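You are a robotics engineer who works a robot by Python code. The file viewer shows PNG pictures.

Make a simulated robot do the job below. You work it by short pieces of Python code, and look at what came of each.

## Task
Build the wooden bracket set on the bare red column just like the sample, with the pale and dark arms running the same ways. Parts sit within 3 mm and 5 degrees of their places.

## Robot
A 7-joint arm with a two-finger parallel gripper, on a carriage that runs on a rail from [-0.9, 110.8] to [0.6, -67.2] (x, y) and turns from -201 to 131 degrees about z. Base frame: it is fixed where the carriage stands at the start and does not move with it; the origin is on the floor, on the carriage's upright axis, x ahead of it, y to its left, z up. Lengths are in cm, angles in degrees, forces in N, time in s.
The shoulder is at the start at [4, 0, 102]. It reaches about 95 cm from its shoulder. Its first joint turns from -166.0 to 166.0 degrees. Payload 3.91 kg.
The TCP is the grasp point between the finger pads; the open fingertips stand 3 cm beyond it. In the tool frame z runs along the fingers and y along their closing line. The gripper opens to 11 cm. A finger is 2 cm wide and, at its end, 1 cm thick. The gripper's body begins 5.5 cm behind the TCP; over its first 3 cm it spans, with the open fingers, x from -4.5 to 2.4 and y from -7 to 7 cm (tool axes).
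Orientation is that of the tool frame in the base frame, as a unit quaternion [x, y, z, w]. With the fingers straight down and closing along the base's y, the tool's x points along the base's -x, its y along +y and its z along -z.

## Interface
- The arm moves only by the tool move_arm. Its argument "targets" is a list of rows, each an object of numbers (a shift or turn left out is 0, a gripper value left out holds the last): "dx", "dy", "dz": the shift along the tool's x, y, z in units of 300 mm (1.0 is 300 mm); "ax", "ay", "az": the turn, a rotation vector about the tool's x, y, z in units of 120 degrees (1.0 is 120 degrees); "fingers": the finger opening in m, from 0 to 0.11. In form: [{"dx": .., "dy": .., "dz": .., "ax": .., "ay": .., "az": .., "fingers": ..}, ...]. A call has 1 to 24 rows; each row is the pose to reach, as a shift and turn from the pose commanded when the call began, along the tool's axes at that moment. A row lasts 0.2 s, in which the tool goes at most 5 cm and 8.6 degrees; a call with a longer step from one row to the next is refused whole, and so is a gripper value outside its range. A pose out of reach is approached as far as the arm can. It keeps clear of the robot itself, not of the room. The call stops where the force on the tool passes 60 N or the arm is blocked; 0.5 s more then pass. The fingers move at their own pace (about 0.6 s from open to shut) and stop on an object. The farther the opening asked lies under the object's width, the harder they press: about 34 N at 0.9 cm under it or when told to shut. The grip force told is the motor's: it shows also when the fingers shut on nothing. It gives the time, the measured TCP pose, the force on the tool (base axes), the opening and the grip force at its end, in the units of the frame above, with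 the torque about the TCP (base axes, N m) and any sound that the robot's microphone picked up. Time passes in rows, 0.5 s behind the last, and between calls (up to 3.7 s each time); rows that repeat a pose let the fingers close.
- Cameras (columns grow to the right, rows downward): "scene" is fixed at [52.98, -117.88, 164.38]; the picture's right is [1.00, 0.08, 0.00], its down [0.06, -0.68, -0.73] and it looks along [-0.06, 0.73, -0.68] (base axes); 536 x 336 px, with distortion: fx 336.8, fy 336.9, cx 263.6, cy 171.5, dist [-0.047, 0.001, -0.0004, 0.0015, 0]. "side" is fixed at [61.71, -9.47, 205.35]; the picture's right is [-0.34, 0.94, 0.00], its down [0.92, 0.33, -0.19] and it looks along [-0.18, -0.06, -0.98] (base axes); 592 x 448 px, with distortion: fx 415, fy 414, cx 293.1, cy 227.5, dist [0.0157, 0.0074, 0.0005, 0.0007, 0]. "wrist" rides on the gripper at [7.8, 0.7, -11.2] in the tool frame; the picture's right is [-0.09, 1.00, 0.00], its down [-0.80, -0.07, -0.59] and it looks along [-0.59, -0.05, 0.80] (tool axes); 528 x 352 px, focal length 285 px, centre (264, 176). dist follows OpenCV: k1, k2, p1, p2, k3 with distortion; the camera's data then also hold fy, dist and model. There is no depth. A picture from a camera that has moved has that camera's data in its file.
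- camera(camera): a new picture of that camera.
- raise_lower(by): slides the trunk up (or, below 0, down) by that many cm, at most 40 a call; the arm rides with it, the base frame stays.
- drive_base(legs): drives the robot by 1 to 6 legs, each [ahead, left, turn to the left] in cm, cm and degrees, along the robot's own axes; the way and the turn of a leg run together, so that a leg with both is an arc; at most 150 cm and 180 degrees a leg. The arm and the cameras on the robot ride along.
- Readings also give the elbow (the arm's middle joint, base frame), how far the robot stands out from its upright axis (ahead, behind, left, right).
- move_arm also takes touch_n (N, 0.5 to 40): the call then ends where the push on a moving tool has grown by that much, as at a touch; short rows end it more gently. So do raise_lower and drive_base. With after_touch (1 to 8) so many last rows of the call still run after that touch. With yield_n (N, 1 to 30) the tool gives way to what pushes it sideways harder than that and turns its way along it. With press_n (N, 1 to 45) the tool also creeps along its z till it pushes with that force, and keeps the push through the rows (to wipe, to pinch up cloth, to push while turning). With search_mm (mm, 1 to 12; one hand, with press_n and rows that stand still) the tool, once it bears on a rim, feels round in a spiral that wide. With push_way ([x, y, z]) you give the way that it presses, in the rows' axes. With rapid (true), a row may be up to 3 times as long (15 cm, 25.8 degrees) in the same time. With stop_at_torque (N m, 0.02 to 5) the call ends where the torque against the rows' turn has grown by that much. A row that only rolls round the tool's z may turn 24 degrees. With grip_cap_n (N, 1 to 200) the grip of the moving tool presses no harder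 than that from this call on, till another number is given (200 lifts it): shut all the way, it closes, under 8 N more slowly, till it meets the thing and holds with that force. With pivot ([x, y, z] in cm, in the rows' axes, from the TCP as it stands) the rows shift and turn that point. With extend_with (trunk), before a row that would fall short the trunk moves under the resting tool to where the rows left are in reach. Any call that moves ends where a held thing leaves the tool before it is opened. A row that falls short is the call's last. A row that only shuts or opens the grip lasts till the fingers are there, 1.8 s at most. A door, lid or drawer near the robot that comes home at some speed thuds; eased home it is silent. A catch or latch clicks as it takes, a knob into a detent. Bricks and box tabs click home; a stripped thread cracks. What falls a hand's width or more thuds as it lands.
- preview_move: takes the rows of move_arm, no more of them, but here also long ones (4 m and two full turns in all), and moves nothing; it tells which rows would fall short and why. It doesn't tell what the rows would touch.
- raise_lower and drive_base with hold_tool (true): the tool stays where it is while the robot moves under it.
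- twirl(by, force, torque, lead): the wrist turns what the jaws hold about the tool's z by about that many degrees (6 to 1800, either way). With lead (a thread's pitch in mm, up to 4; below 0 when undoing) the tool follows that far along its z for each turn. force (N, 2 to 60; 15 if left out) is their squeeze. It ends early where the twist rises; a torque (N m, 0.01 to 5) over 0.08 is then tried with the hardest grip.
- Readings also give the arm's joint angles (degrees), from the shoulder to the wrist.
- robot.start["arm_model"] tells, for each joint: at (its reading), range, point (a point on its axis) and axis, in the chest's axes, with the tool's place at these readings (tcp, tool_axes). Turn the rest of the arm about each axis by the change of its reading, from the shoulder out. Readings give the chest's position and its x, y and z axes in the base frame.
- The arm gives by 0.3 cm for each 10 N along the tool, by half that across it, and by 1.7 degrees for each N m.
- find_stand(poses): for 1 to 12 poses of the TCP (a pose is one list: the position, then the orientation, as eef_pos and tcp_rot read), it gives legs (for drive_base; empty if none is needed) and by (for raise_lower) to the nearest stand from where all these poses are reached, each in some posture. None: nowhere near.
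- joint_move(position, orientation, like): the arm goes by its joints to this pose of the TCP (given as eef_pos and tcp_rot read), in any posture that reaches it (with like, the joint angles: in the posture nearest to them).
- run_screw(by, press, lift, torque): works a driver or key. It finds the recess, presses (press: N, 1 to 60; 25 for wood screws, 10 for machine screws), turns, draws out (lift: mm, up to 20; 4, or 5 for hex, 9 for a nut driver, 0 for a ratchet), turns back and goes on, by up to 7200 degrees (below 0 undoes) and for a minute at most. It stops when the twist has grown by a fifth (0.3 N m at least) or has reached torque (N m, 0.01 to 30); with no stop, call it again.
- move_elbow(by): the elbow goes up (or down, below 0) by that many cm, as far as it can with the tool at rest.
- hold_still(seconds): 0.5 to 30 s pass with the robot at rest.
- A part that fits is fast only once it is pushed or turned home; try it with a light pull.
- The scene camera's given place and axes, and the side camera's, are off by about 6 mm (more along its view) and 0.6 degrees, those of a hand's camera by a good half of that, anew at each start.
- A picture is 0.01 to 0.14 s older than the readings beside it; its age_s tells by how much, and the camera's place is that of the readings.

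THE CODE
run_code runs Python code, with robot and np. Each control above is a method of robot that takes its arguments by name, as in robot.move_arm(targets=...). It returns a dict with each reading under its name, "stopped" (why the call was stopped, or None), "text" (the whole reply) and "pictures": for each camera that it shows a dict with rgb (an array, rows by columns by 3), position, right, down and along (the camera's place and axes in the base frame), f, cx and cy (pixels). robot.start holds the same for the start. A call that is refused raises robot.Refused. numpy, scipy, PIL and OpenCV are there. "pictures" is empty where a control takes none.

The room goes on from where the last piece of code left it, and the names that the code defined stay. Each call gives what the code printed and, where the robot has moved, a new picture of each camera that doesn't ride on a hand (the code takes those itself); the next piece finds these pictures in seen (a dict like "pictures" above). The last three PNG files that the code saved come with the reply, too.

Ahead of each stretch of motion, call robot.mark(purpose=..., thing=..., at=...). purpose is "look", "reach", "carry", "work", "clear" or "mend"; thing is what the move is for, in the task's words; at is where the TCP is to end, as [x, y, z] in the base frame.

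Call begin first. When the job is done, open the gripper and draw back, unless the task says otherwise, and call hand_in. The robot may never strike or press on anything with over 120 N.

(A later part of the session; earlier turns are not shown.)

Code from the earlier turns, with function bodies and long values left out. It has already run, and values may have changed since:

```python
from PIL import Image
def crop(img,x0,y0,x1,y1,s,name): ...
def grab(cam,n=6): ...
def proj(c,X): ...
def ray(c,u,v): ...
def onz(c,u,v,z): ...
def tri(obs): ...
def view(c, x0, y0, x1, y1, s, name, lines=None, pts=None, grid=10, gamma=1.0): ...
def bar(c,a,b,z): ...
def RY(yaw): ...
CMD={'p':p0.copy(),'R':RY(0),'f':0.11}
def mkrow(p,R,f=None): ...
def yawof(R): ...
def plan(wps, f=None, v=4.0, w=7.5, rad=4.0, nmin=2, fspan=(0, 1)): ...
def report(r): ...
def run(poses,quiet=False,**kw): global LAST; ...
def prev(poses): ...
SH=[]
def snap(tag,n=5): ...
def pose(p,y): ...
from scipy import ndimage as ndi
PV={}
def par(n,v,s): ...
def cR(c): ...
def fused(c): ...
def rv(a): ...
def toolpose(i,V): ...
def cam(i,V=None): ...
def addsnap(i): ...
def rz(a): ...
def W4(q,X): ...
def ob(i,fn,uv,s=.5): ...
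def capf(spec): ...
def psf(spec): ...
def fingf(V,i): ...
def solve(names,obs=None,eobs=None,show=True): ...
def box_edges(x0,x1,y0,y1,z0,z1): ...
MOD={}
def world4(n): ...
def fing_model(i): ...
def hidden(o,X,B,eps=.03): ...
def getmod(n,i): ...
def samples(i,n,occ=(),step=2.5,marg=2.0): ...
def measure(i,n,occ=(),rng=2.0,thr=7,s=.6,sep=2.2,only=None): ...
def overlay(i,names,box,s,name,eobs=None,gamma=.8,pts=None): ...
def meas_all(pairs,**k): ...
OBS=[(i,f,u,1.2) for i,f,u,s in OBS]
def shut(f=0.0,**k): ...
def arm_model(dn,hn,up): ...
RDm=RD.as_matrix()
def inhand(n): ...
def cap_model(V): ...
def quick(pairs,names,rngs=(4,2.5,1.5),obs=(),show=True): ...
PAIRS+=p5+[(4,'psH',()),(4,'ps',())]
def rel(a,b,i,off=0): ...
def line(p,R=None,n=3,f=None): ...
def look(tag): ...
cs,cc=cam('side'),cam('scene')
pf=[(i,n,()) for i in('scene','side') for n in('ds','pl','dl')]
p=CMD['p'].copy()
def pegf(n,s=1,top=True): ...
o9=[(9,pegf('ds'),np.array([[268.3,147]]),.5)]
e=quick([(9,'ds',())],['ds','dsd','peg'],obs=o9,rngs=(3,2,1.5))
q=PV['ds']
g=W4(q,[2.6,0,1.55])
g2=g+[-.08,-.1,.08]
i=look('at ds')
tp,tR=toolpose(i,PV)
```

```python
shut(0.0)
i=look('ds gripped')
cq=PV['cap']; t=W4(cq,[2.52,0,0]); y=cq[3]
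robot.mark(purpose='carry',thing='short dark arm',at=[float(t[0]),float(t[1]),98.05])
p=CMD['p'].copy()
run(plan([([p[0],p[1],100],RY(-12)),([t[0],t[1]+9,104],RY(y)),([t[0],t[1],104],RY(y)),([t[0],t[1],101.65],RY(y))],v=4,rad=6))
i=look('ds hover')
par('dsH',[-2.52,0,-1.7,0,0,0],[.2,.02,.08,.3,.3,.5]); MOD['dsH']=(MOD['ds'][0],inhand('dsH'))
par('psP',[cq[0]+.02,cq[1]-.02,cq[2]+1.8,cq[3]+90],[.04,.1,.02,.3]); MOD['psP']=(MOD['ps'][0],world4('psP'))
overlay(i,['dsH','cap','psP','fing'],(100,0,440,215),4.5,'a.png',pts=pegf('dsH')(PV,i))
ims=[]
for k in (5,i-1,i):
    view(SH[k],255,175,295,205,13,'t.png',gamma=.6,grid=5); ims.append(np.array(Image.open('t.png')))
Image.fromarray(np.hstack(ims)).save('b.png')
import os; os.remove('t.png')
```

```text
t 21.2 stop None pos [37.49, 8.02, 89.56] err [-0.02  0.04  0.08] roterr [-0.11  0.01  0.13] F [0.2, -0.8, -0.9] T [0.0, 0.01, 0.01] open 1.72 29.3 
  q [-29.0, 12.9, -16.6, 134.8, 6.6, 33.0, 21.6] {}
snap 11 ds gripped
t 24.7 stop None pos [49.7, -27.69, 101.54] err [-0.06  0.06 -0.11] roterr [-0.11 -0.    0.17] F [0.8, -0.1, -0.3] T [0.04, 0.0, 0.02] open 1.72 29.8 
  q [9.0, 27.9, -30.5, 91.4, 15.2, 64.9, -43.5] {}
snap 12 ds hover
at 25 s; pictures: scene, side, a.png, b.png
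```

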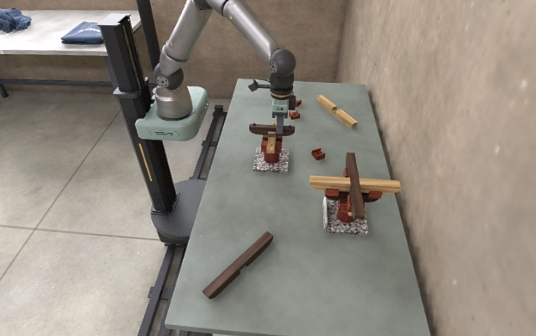

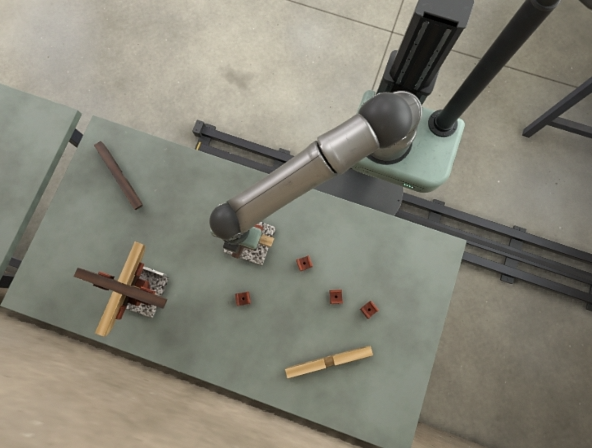

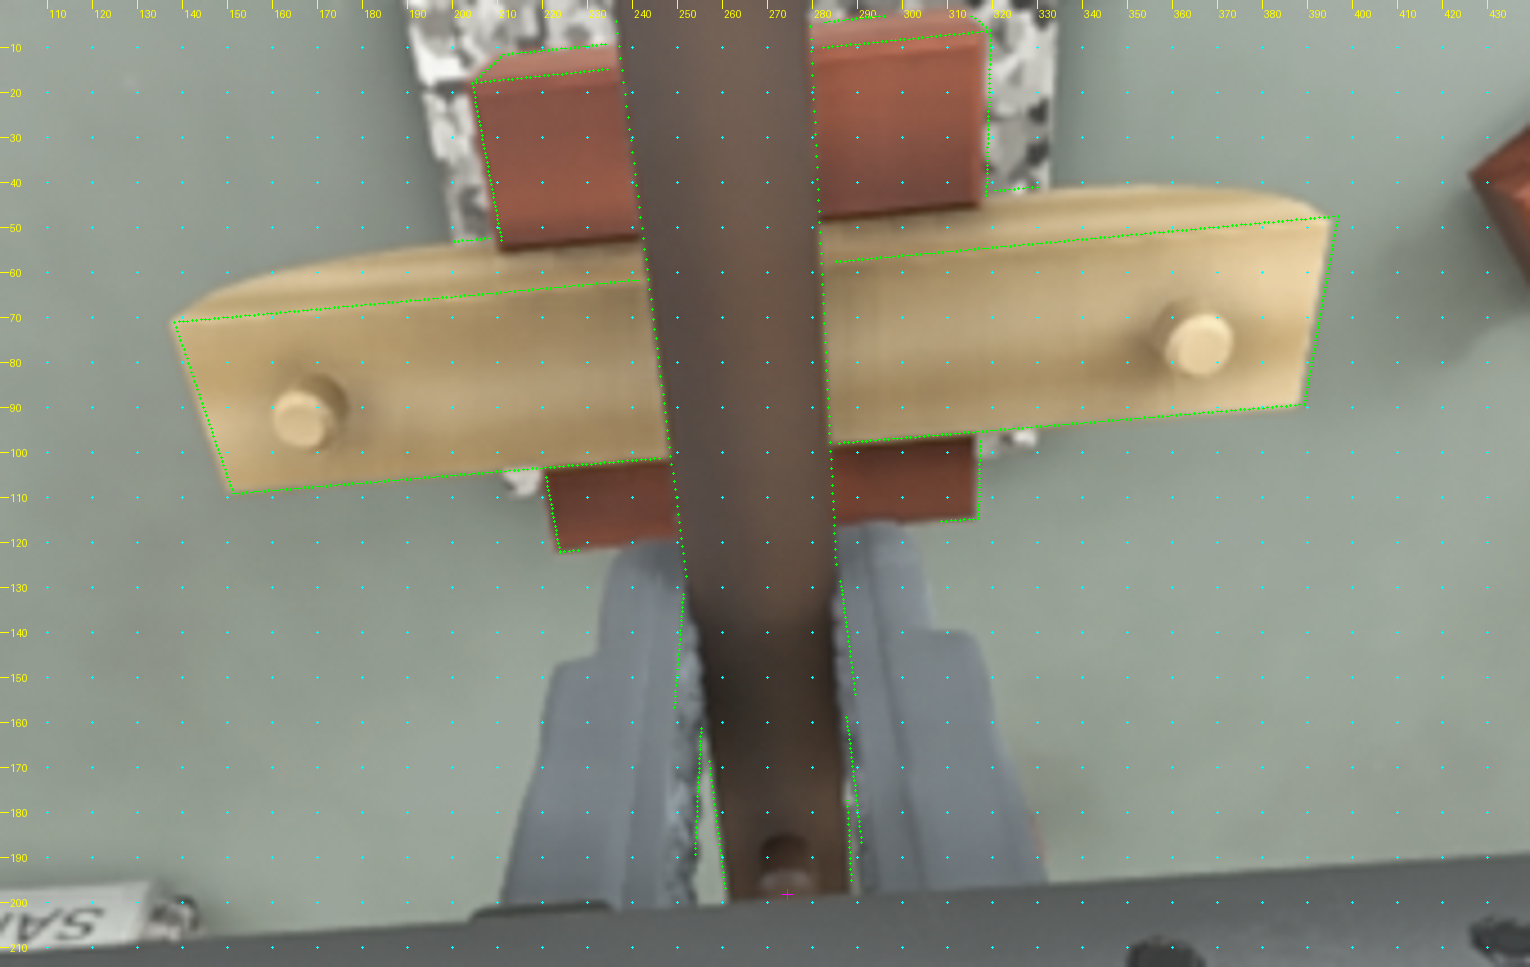

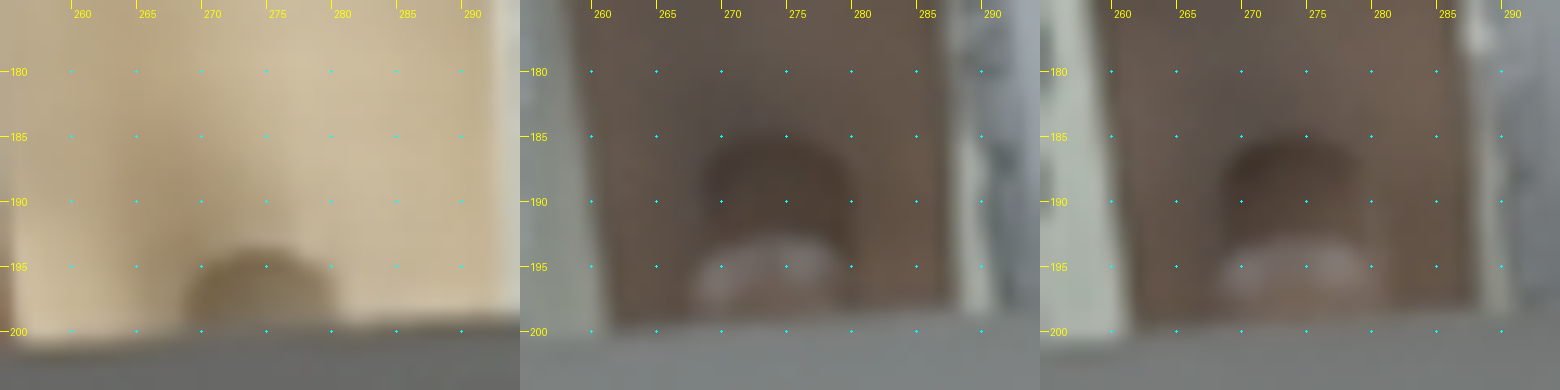

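```python
par('pegr',.4,.05)
def pegbase(n):
    def f(V,i):
        p,R=MOD[n][1](V,i); return p+np.array([[V['peg'][0]-V['pegr'][0],0,0]])@R.T
    return f
OBS+=o9+[(5,pegbase('psH'),np.array([[274.3,193.6]]),.4),(12,pegbase('dsH'),np.array([[273.9,184.6]]),.4),(11,pegbase('ds'),np.array([[273.9,184.6]]),.4),(10,pegbase('ds'),np.array([[273.3,184.6]]),.4),
 (12,pegf('psP',1),np.array([[366.2,75.8]]),.6),(12,pegf('psP',-1),np.array([[166.5,93.3]]),.6)]
PAIRS+=[(9,'ds',()),(10,'ds',()),(9,'fing',()),(11,'dsH',()),(11,'ds',()),(12,'dsH',()),(12,'cap',('dsH','psP')),(12,'psP',('dsH','cap')),(8,'cap',('psH',)),(8,'psH',()),(8,'psP',())]
quick(PAIRS[-6:-3],['s12','dsH'],show=False,obs=[o for o in OBS if o[0]==12])
import time;t0=time.time()
for it in range(2):
    EOBS=meas_all([p for p in PAIRS if not isinstance(p[0],str)],rng=2 if it==0 else 1.5)
    solve(['mount']+['s%d'%k for k in (0,1,2,3,4,5,8,9,10,11,12)]+['cap','capd','ps','psd','psh','fing','psH','psP','ds','dsd','dsH','peg','pegr'],obs=[o for o in OBS if not isinstance(o[0],str)],show=it==1)
print(time.time()-t0)
rel('dsH','cap',12);rel('dsH','psP',12,-90);rel('psP','cap',12,90)
overlay(12,['dsH','cap','psP','fing'],(100,0,440,215),4.5,'a.png',EOBS)
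```

```text
cost 505.4 n 3447
  mount [ 0.25 -0.32 -0.8   0.23 -0.26  0.12] +- [0.02 0.02 0.04 0.06 0.08 0.07]
  s0 [ 0.    0.03  0.03  0.01 -0.    0.05] +- [0.05 0.05 0.05 0.08 0.08 0.08]
  s1 [ 0.02 -0.    0.   -0.01 -0.02  0.1 ] +- [0.04 0.04 0.04 0.08 0.08 0.07]
  s2 [ 0.03 -0.08  0.   -0.05 -0.02 -0.02] +- [0.03 0.04 0.04 0.09 0.09 0.08]
  s3 [-0.04  0.05 -0.    0.02  0.01 -0.06] +- [0.03 0.03 0.04 0.1  0.1  0.08]
  s4 [-0.01  0.01  0.03 -0.02  0.   -0.02] +- [0.03 0.03 0.05 0.1  0.1  0.08]
  s5 [-0.03 -0.09 -0.06 -0.03 -0.01 -0.01] +- [0.03 0.03 0.03 0.09 0.1  0.08]
  s8 [ 0.01  0.05  0.   -0.02  0.01 -0.  ] +- [0.02 0.03 0.03 0.09 0.09 0.07]
  s9 [-0.03 -0.04 -0.   -0.02  0.01  0.03] +- [0.05 0.04 0.05 0.1  0.1  0.07]
  s10 [ 0.02  0.04 -0.   -0.   -0.02  0.03] +- [0.05 0.04 0.04 0.1  0.1  0.07]
  s11 [ 0.01  0.01  0.   -0.   -0.02 -0.06] +- [0.05 0.04 0.04 0.1  0.1  0.07]
  s12 [-0.01  0.05 -0.01 -0.   -0.02 -0.  ] +- [0.03 0.03 0.03 0.09 0.09 0.07]
  cap [ 47.24 -27.78  94.52   0.42] +- [0.02 0.03 0.03 0.1 ]
  capd [3.4  1.27 0.97 1.21 2.71] +- [0.01 0.01 0.01 0.03 0.03]
  ps [ 46.63 -43.62  87.86  78.21] +- [0.03 0.03 0.05 0.1 ]
  psd [7.52 1.21 0.96 5.82 0.7 ] +- [0.02 0.   0.   0.07 0.16]
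  psh [3.07] +- [0.03]
  fing [0.98 3.05 0.07] +- [0.01 0.04 0.01]
  psH [-2.01  0.   -1.5  -0.11  0.13  0.04] +- [0.02 0.01 0.04 0.19 0.24 0.08]
  psP [ 47.26 -27.82  96.36  90.29] +- [0.02 0.03 0.02 0.1 ]
  ds [ 35.03   8.68  87.85 -14.33] +- [0.06 0.04 0.05 0.1 ]
  dsd [7.53 0.89 1.26] +- [0.01 0.   0.01]
  dsH [-2.54 -0.01 -1.71 -0.    0.25  0.08] +- [0.07 0.01 0.05 0.3  0.27 0.08]
  peg [5.85 0.74] +- [0.03 0.05]
  pegr [0.42] +- [0.03]
6.886575698852539
dsH - cap [-0.12  0.06  5.34] [-0.07  0.22  0.12]
dsH - psP [-0.14  0.09  3.51] [-0.07  0.22  0.24]
psP - cap [ 0.02 -0.03  1.83] [ 0.    0.   -0.12]
at 25 s; pictures: a.png
```

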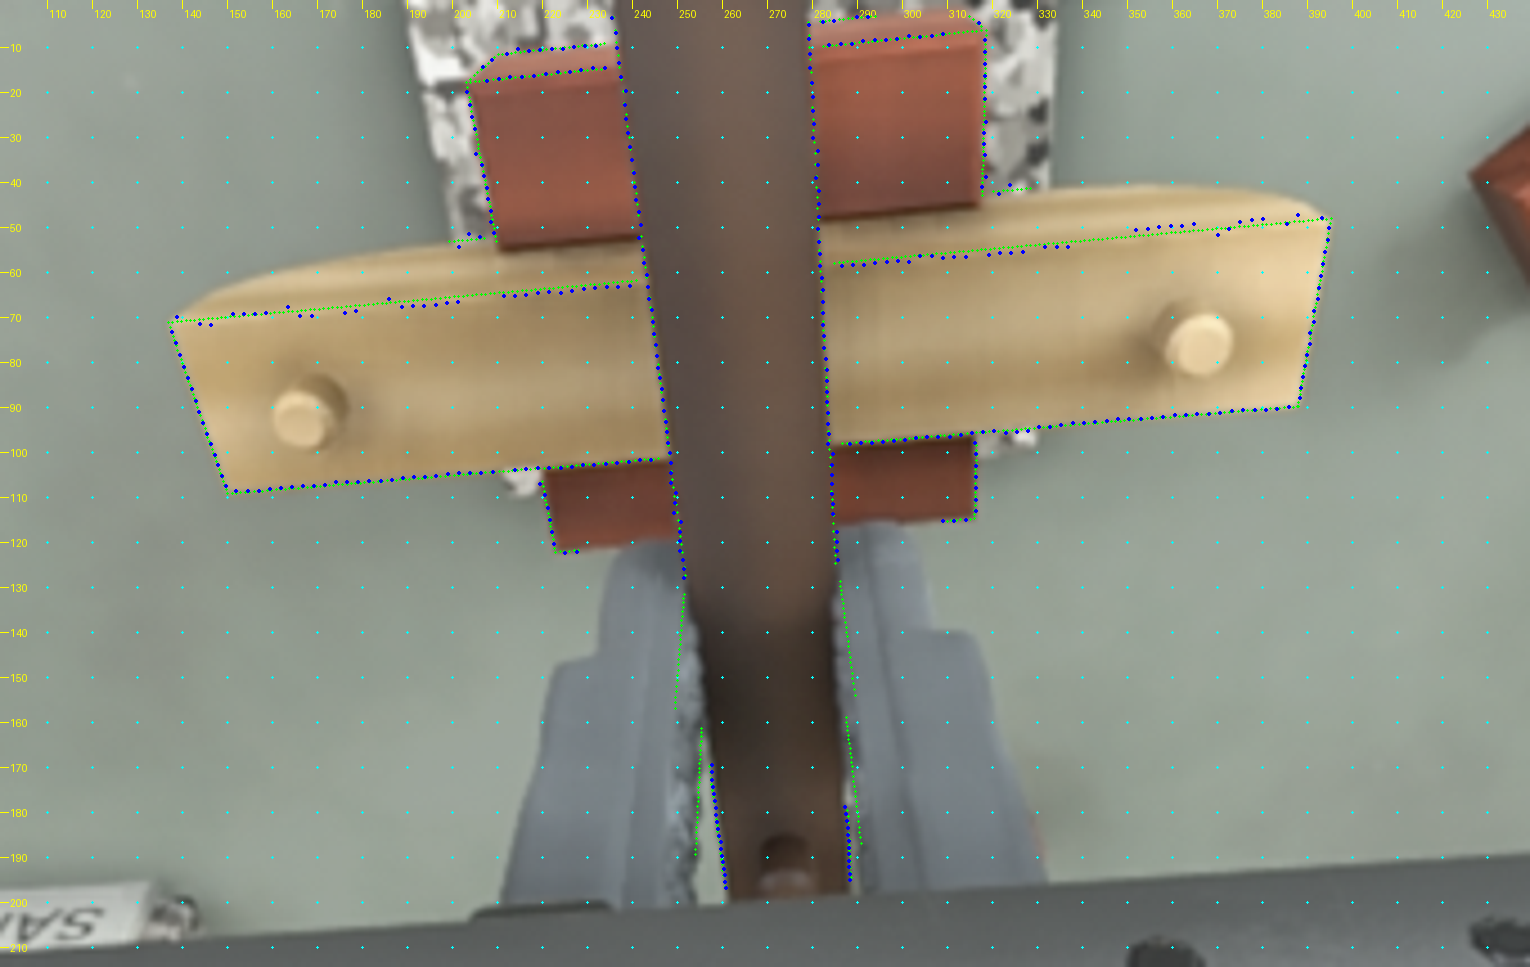

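```python
p=CMD['p']+[.12,-.07,0]; R=RY(.25)
r=run([(p+[0,0,-z],R,None) for z in (.2,.45,.7,1.0,1.35,1.7)],touch_n=4)
i=look('ds entering')
e=quick([(i,'cap',('dsH','psP')),(i,'psP',('dsH','cap'))],['s%d'%i]); rel('dsH','cap',i);rel('dsH','psP',i,-90)
overlay(i,['dsH','cap','psP','fing'],(100,0,440,215),4.5,'a.png',e,pts=pegbase('dsH')(PV,i))
```

```text
t 26.2 stop None pos [49.87, -27.74, 99.93] err [-0.01  0.08 -0.02] roterr [-0.11 -0.    0.32] F [-0.5, -0.1, -0.4] T [0.0, -0.06, -0.01] open 1.72 29.8 
  q [9.2, 29.0, -30.0, 92.4, 15.7, 62.9, -43.7] {}
snap 13 ds entering
cost 41.2 n 290
  s13 [-0.03  0.08 -0.04  0.07 -0.07 -0.09] +- [0.01 0.01 0.01 0.09 0.08 0.05]
dsH - cap [0.08 0.14 3.75] [-0.02  0.18  0.04]
dsH - psP [0.06 0.17 1.92] [-0.02  0.18  0.16]
at 26 s; pictures: scene, side, a.png
```

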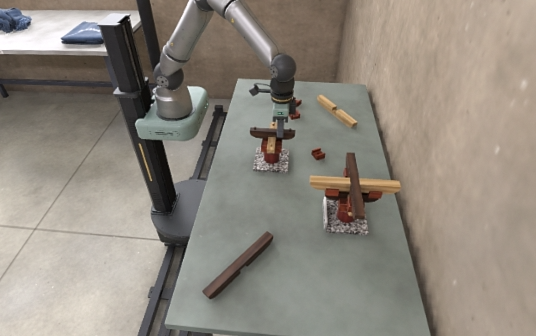

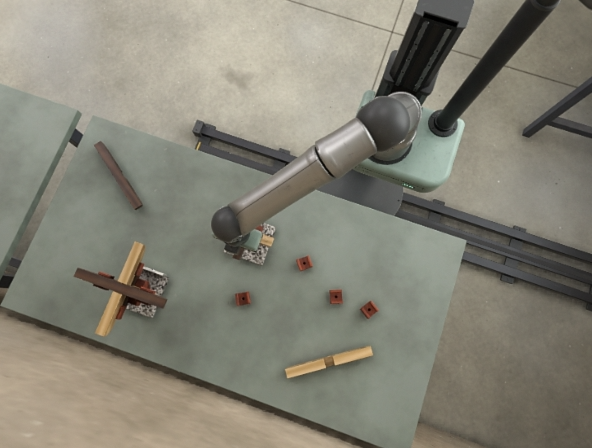

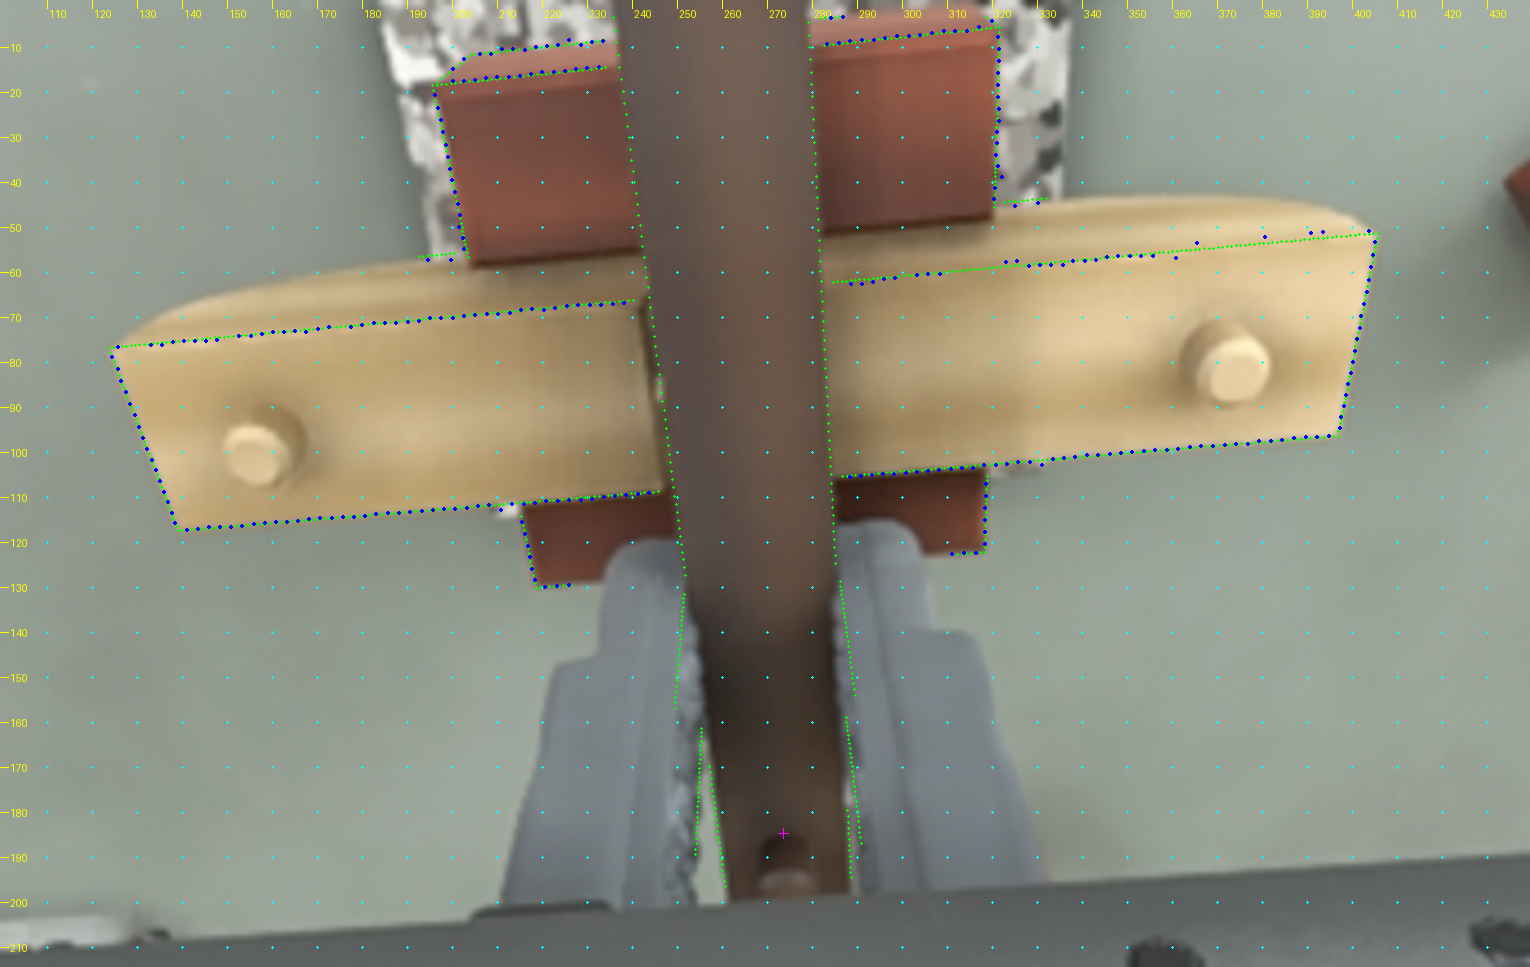

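```python
p=CMD['p']+[-.05,-.12,0]; R=RY(.25)
r=run([(p+[0,0,-z],R,None) for z in (.1,.3,.55,.8,1.1,1.4)],touch_n=4)
i=look('ds entering')
e=quick([(i,'cap',('dsH','psP')),(i,'psP',('dsH','cap'))],['s%d'%i]); rel('dsH','cap',i);rel('dsH','psP',i,-90)
```

```text
t 27.7 stop None pos [49.94, -27.81, 98.57] err [0.11 0.13 0.02] roterr [-0.11  0.11  0.32] F [0.1, 0.1, 0.0] T [0.0, 0.01, 0.0] open 1.72 29.6 
  q [9.6, 29.9, -29.6, 93.2, 16.2, 61.2, -44.2] {}
snap 14 ds entering
cost 48.2 n 317
  s14 [-0.04  0.07  0.01  0.07 -0.1  -0.07] +- [0.01 0.01 0.01 0.08 0.07 0.04]
dsH - cap [ 0.1  -0.01  2.4 ] [-0.02  0.16  0.  ]
dsH - psP [0.08 0.03 0.56] [-0.02  0.16  0.12]
at 28 s; pictures: scene, side
```

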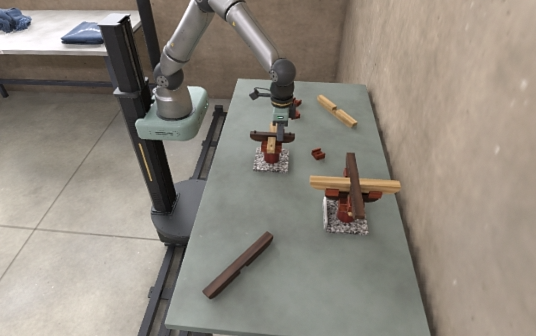

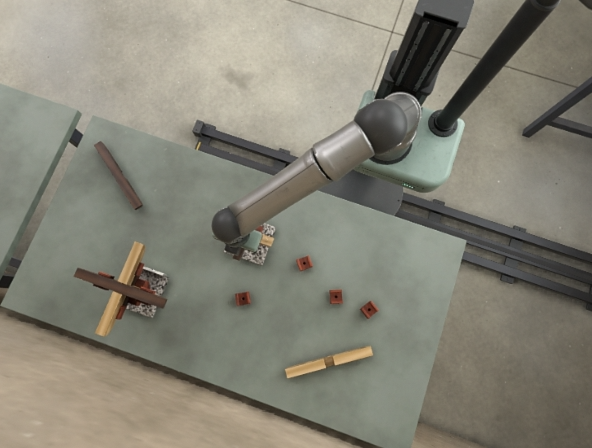

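```python
p=CMD['p']+[-.05,0,0]
r=run([(p+[0,0,-z],R,None) for z in (.25,.45,.6,.75)],touch_n=6)
i=look('ds seated')
e=quick([(i,'cap',('dsH','psP')),(i,'psP',('dsH','cap'))],['s%d'%i]); rel('dsH','cap',i);rel('dsH','psP',i,-90)
overlay(i,['dsH','cap','psP','fing'],(100,0,440,215),4.5,'a.png',e,pts=pegbase('dsH')(PV,i))
view(SH[1],330,160,375,200,20,'b.png',gamma=.7,grid=5)
view(SH[1],0,140,120,235,12,'c.png',gamma=.7)
```

```text
t 28.8 stop None pos [49.85, -27.76, 97.97] err [0.07 0.18 0.17] roterr [-0.11 -0.    0.21] F [-0.2, -0.2, 5.6] T [0.01, 0.02, -0.01] open 1.72 29.7 
  q [9.8, 30.2, -29.4, 93.8, 16.4, 60.3, -44.5] {}
snap 15 ds seated
cost 90.9 n 334
  s15 [ 0.02  0.03  0.07  0.04  0.22 -0.06] +- [0.01 0.01 0.01 0.08 0.08 0.05]
dsH - cap [ 0.03 -0.01  1.83] [-0.04  0.47 -0.03]
dsH - psP [ 0.01  0.02 -0.  ] [-0.04  0.47  0.1 ]
at 29 s; pictures: scene, side, a.png, b.png, c.png
```

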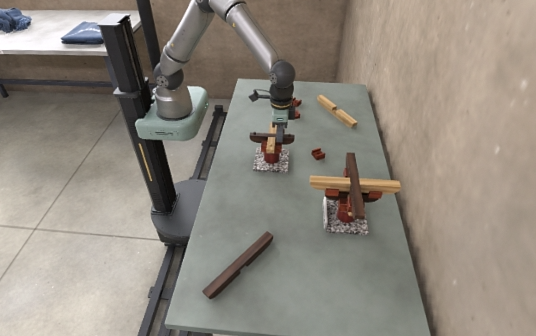

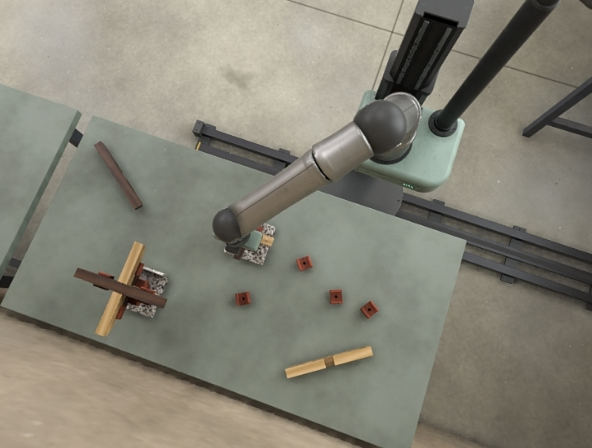

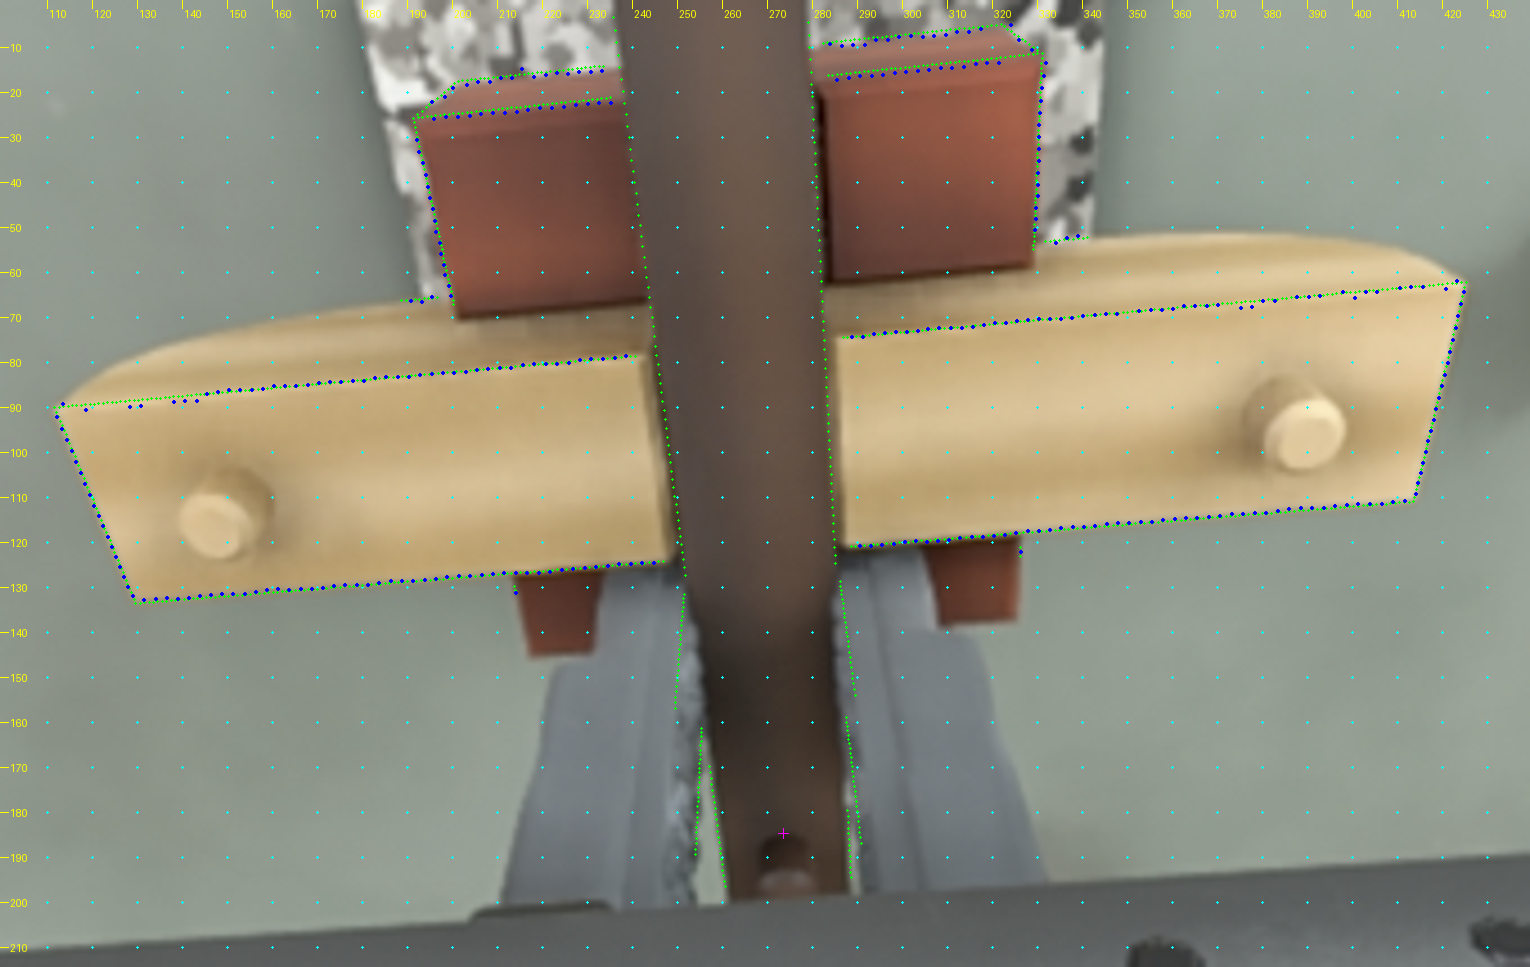

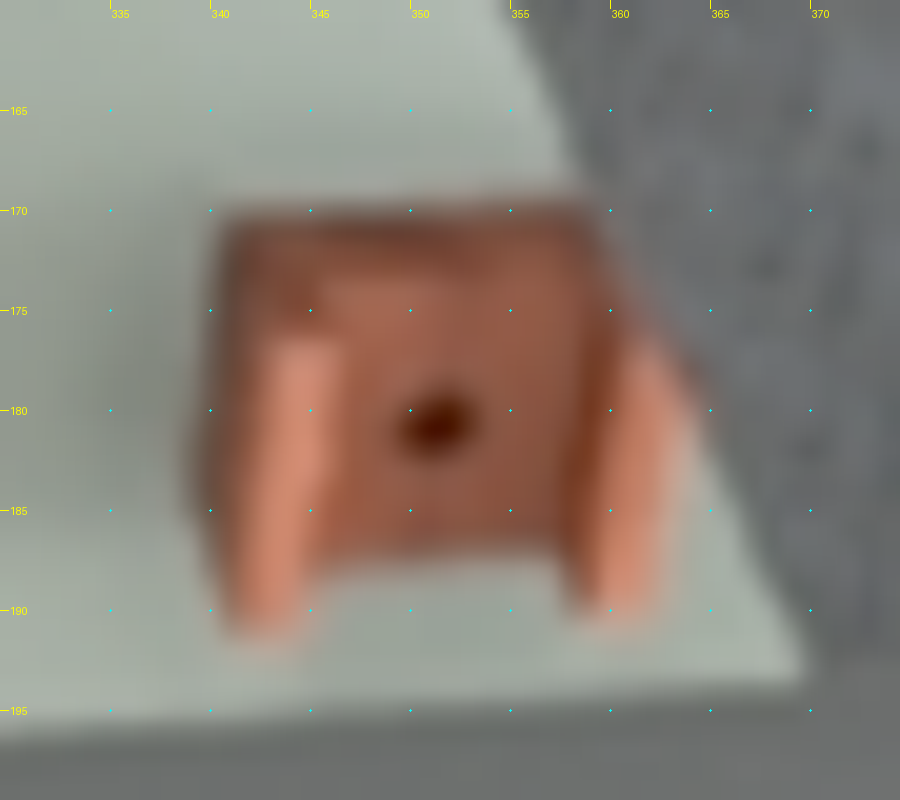

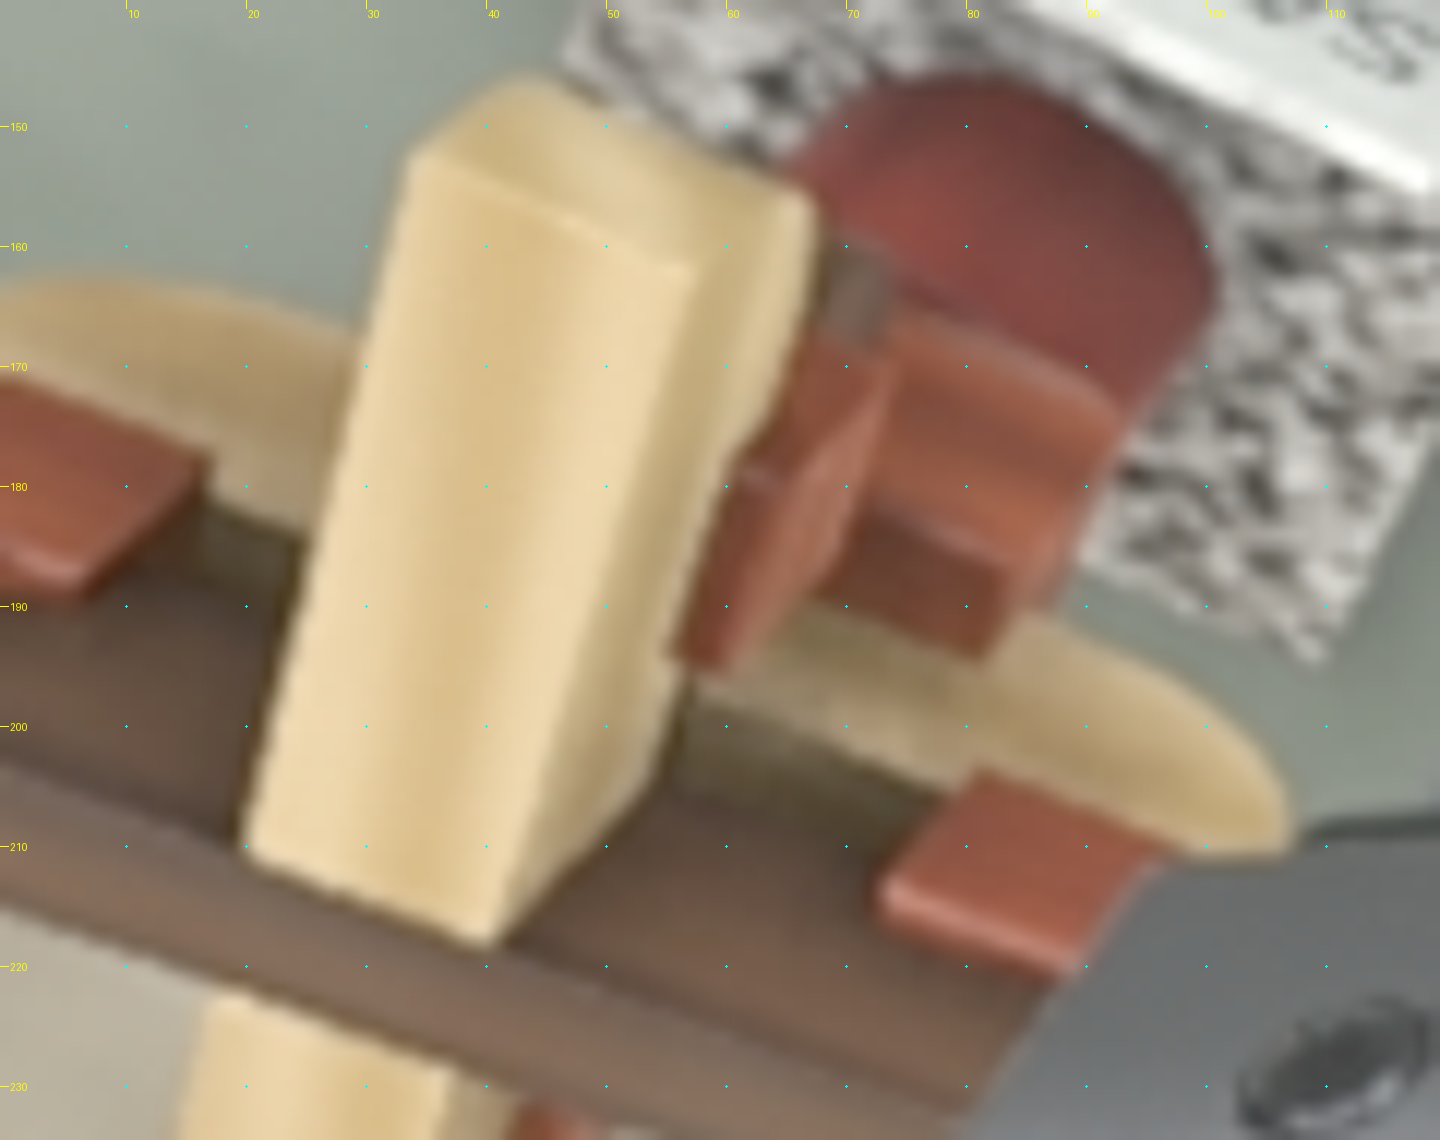

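```python
par('bd',[1.7,1.9,1.27,1.2,2.3,.46],[.1,.1,.03,.2,.3,.05])
def blk_model(V):
    l,w,c,hb,h,r=V['bd']; E=[]; k=.15
    for s in(-1,1):
        E+=[[(-l,s*w,h),(l,s*w,h)],[(-l,s*c,h-k),(l,s*c,h-k)],[(s*l,-c,hb),(s*l,c,hb)],[(s*l,-w,0),(s*l,w,0)],[(-l,s*w,0),(l,s*w,0)]]
        for t in(-1,1): E+=[[(t*l,s*(c+k),h),(t*l,s*w,h)],[(t*l,s*w,0),(t*l,s*w,h)],[(t*l,s*c,hb),(t*l,s*c,h-k)]]
    B=[(-l,l,-w,w,0,hb),(-l,l,c,w,0,h-k),(-l,l,-w,-c,0,h-k),(-l,l,c+k,w,0,h),(-l,l,-w,-c-k,0,h)]
    return np.array(E),B
def holef(n):
    def f(V,i):
        p,R=MOD[n][1](V,i); return p+np.array([[0,0,V['bd'][3]]])@R.T
    return f
cs=cam('side'); ob_b=[]
for n,uv,an in [('b1',(303.8,262.7),39),('b2',(242.9,298.1),29.6),('b3',(335.5,296.1),113.3),('b4',(368.7,309.1),56.4)]:
    X=onz(cs,*uv,86.05); par(n,[X[0],X[1],84.85,an],[1,1,.04,4]); MOD[n]=(blk_model,world4(n)); ob_b.append(('side',holef(n),np.array([uv]),.3))
ob_b.append((1,holef('b1'),np.array([[351.4,180.8]]),.4))
e=quick([(i,n,('cap',)) for i in('scene','side') for n in('b1','b2','b3','b4')]+[(1,'b1',()),(1,'b2',())],['b1','b2','b3','b4','bd'],rngs=(1.5,1.5),obs=ob_b)
pp,RR=MOD['dsH'][1](PV,15); par('dsP',[*pp,PV['cap'][3]],[.06,.04,.02,.3]); MOD['dsP']=(MOD['ds'][0],world4('dsP'))
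p=CMD['p'].copy()
robot.mark(purpose='clear',thing='short dark arm',at=[float(p[0]),float(p[1]),103.0])
run([(p,CMD['R'],0.034)])
q=PV['b1']; g=W4(q,[0,0,3.5])
robot.mark(purpose='reach',thing='first small red block',at=list(map(float,g)))
run(plan([([p[0],p[1],104],CMD['R']),([g[0],g[1],104],RY(q[3])),([g[0],g[1],93],RY(q[3]))],f=0.056,rad=4,fspan=(.15,.9)))
i=look('above b1')
overlay(i,['b1','fing'],(180,20,360,160),8,'a.png',pts=holef('b1')(PV,i))
```

```text
cost 9.2 n 119
  b1 [ 48.49 -10.48  84.85  39.47] +- [0.04 0.05 0.04 1.49]
  b2 [ 63.86 -23.49  84.85  29.58] +- [0.05 0.06 0.04 1.94]
  b3 [ 54.51   1.04  84.85 112.96] +- [0.08 0.06 0.04 3.1 ]
  b4 [54.82 10.99 84.85 56.77] +- [0.07 0.07 0.04 3.41]
  bd [1.69 1.85 1.27 1.14 2.31 0.46] +- [0.03 0.03 0.02 0.07 0.14 0.05]
t 29.8 stop None pos [49.85, -27.76, 97.97] err [0.07 0.18 0.17] roterr [-0.11 -0.    0.32] F [-0.4, -0.4, -1.3] T [0.01, -0.03, -0.02] open 3.33 0.2 
  q [9.8, 30.1, -29.4, 93.9, 16.4, 60.3, -44.5] {}
t 32.5 stop None pos [48.54, -10.33, 92.92] err [ 0.05  0.15 -0.08] roterr [-0.11 -0.04  0.15] F [-0.1, -0.2, 0.3] T [-0.01, 0.0, 0.01] open 5.62 0.0 
  q [-1.3, 22.1, -17.1, 113.2, 8.7, 45.9, -60.3] {}
snap 16 above b1
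at 32 s; pictures: scene, side, a.png
```

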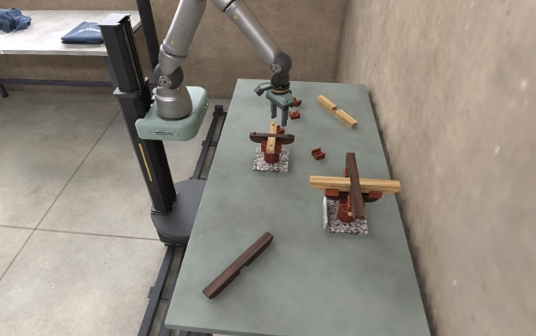

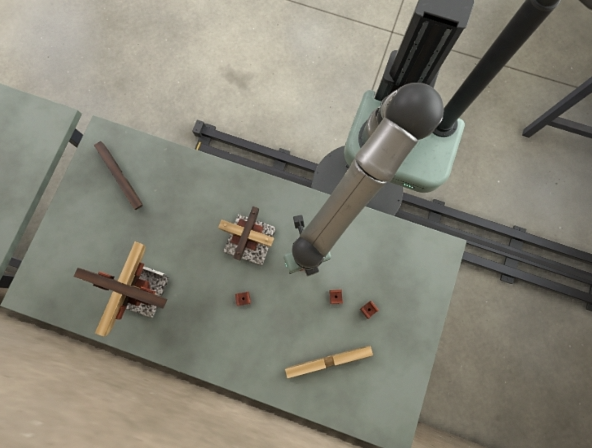

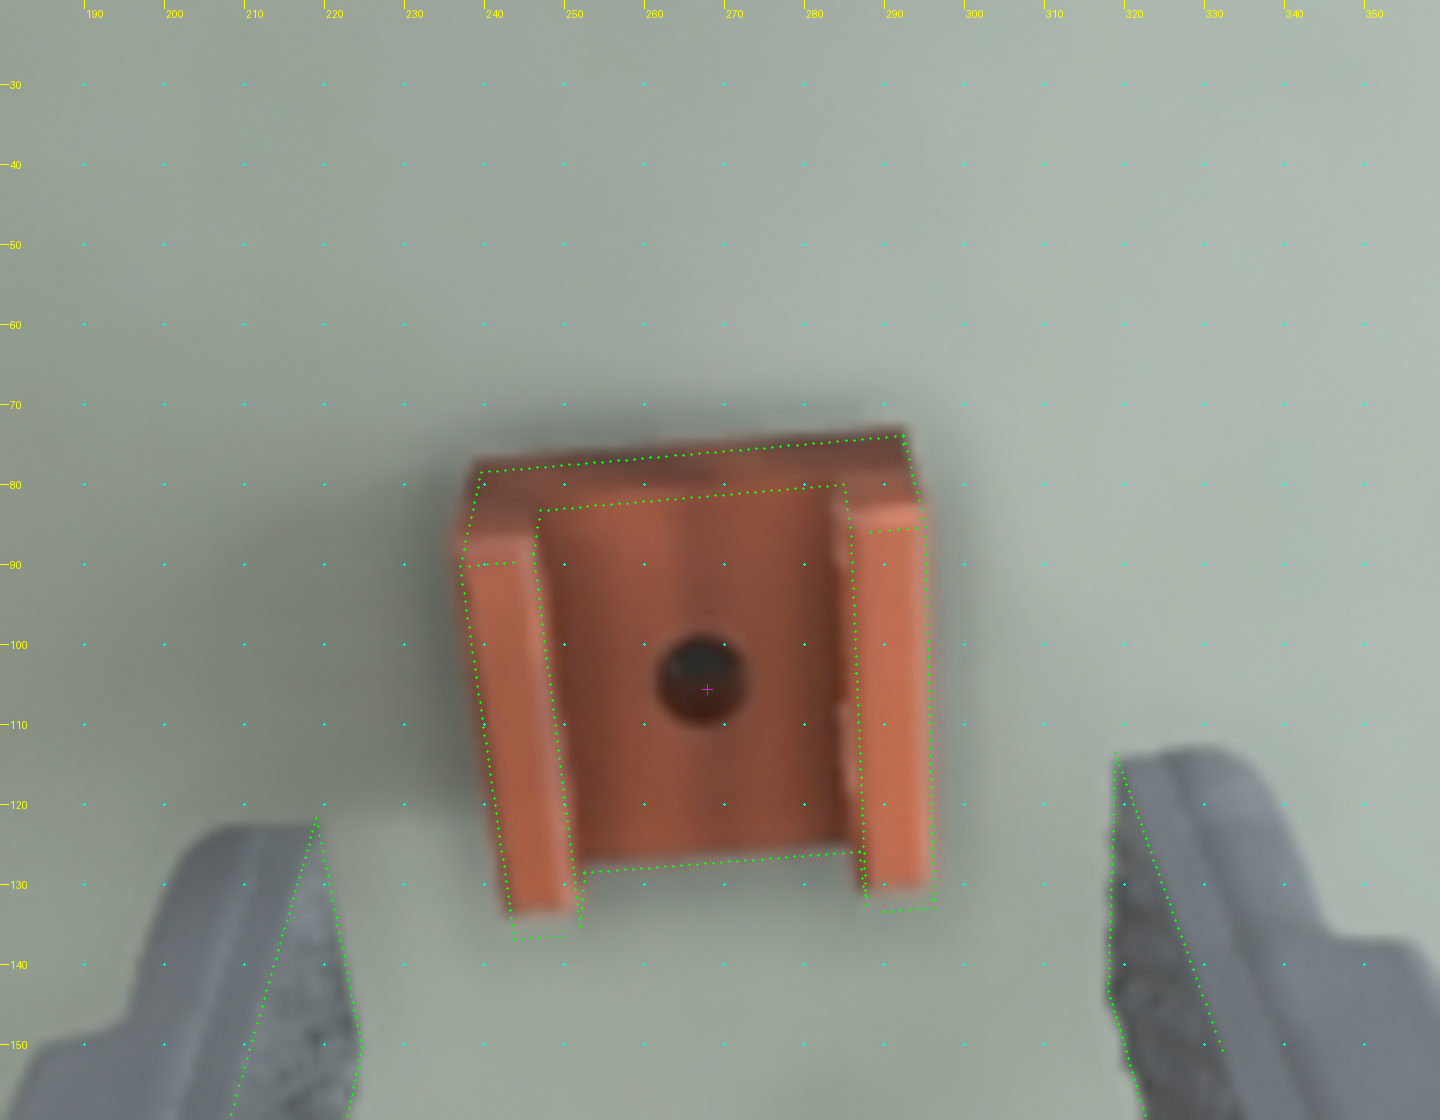

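```python
def find_hole(i,n,r=16):
    c=cam(i); u,v=proj(c,holef(n)(PV,i))[0]; x0,y0=int(u)-r,int(v)-r
    a=c['rgb'][y0:y0+2*r+1,x0:x0+2*r+1,0].astype(float); a=ndi.zoom(a,4,order=3,grid_mode=True,mode='nearest')
    lo=ndi.gaussian_filter(a,6)[24:-24,24:-24]; j=np.unravel_index(lo.argmin(),lo.shape); j=(j[0]+24,j[1]+24)
    m=a<(lo.min()*.4+np.median(a)*.6); lab,_=ndi.label(m); mm=ndi.binary_fill_holes(lab==lab[j]); cy,cx=ndi.center_of_mass(mm)
    uv=np.array([[x0+(cx+.5)/4-.5,y0+(cy+.5)/4-.5]]); print('hole',uv,'pred',round(u,1),round(v,1),'r',round(np.sqrt(mm.sum()/np.pi)/4,2)); return uv
PV['bd'][4]=2.0
oh=[(i,holef('b1'),find_hole(i,'b1'),.5)]
e=quick([(i,'b1',())],['b1','bd'],obs=oh,rngs=(3,2,1.5))
overlay(i,['b1','fing'],(180,20,360,160),8,'a.png',e,pts=holef('b1')(PV,i))
q=PV['b1']; g=W4(q,[0,0,3.5])
robot.mark(purpose='reach',thing='first small red block',at=list(map(float,g)))
run(plan([(g+[0,-.05,0],RY(q[3]))],v=2.2))
shut(0.0,grip_cap_n=25)
i=look('b1 gripped')
def mkH(n,i,sig=(.15,.02,.08,.3,.3,.5)):
    tp,tR=toolpose(i,PV); U=tR@RDm.T; d=(PV[n][:3]-tp)@U; print('offset',d); d[1]=0
    par(n+'H',[*d,0,0,0],sig); MOD[n+'H']=(MOD[n][0],inhand(n+'H'))
mkH('b1',i)
overlay(i,['b1H','fing'],(190,70,350,200),9,'b.png',pts=holef('b1H')(PV,i))
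```

```text
hole [[267.3  104.56]] pred 267.9 105.7 r 5.7
cost 28.5 n 139
  b1 [ 48.45 -10.56  84.84  38.93] +- [0.02 0.01 0.04 0.28]
  bd [1.71 1.9  1.23 1.13 2.01 0.46] +- [0.01 0.01 0.01 0.06 0.06 0.05]
t 33.8 stop None pos [48.51, -10.4, 88.3] err [ 0.06  0.21 -0.04] roterr [-0.18 -0.18  0.08] F [0.2, 0.2, -0.4] T [0.0, 0.02, -0.04] open 5.62 0.1 
  q [-1.1, 26.9, -17.2, 115.2, 12.0, 39.5, -62.8] {}
t 35.2 stop None pos [48.52, -10.39, 88.3] err [ 0.07  0.22 -0.04] roterr [-0.18 -0.18  0.08] F [0.0, -0.3, -0.1] T [0.01, -0.03, 0.0] open 3.76 20.6 
  q [-1.1, 26.9, -17.2, 115.2, 12.0, 39.4, -62.7] {}
snap 17 b1 gripped
offset [-0.09 -0.09 -3.53]
at 35 s; pictures: scene, side, a.png, b.png
```

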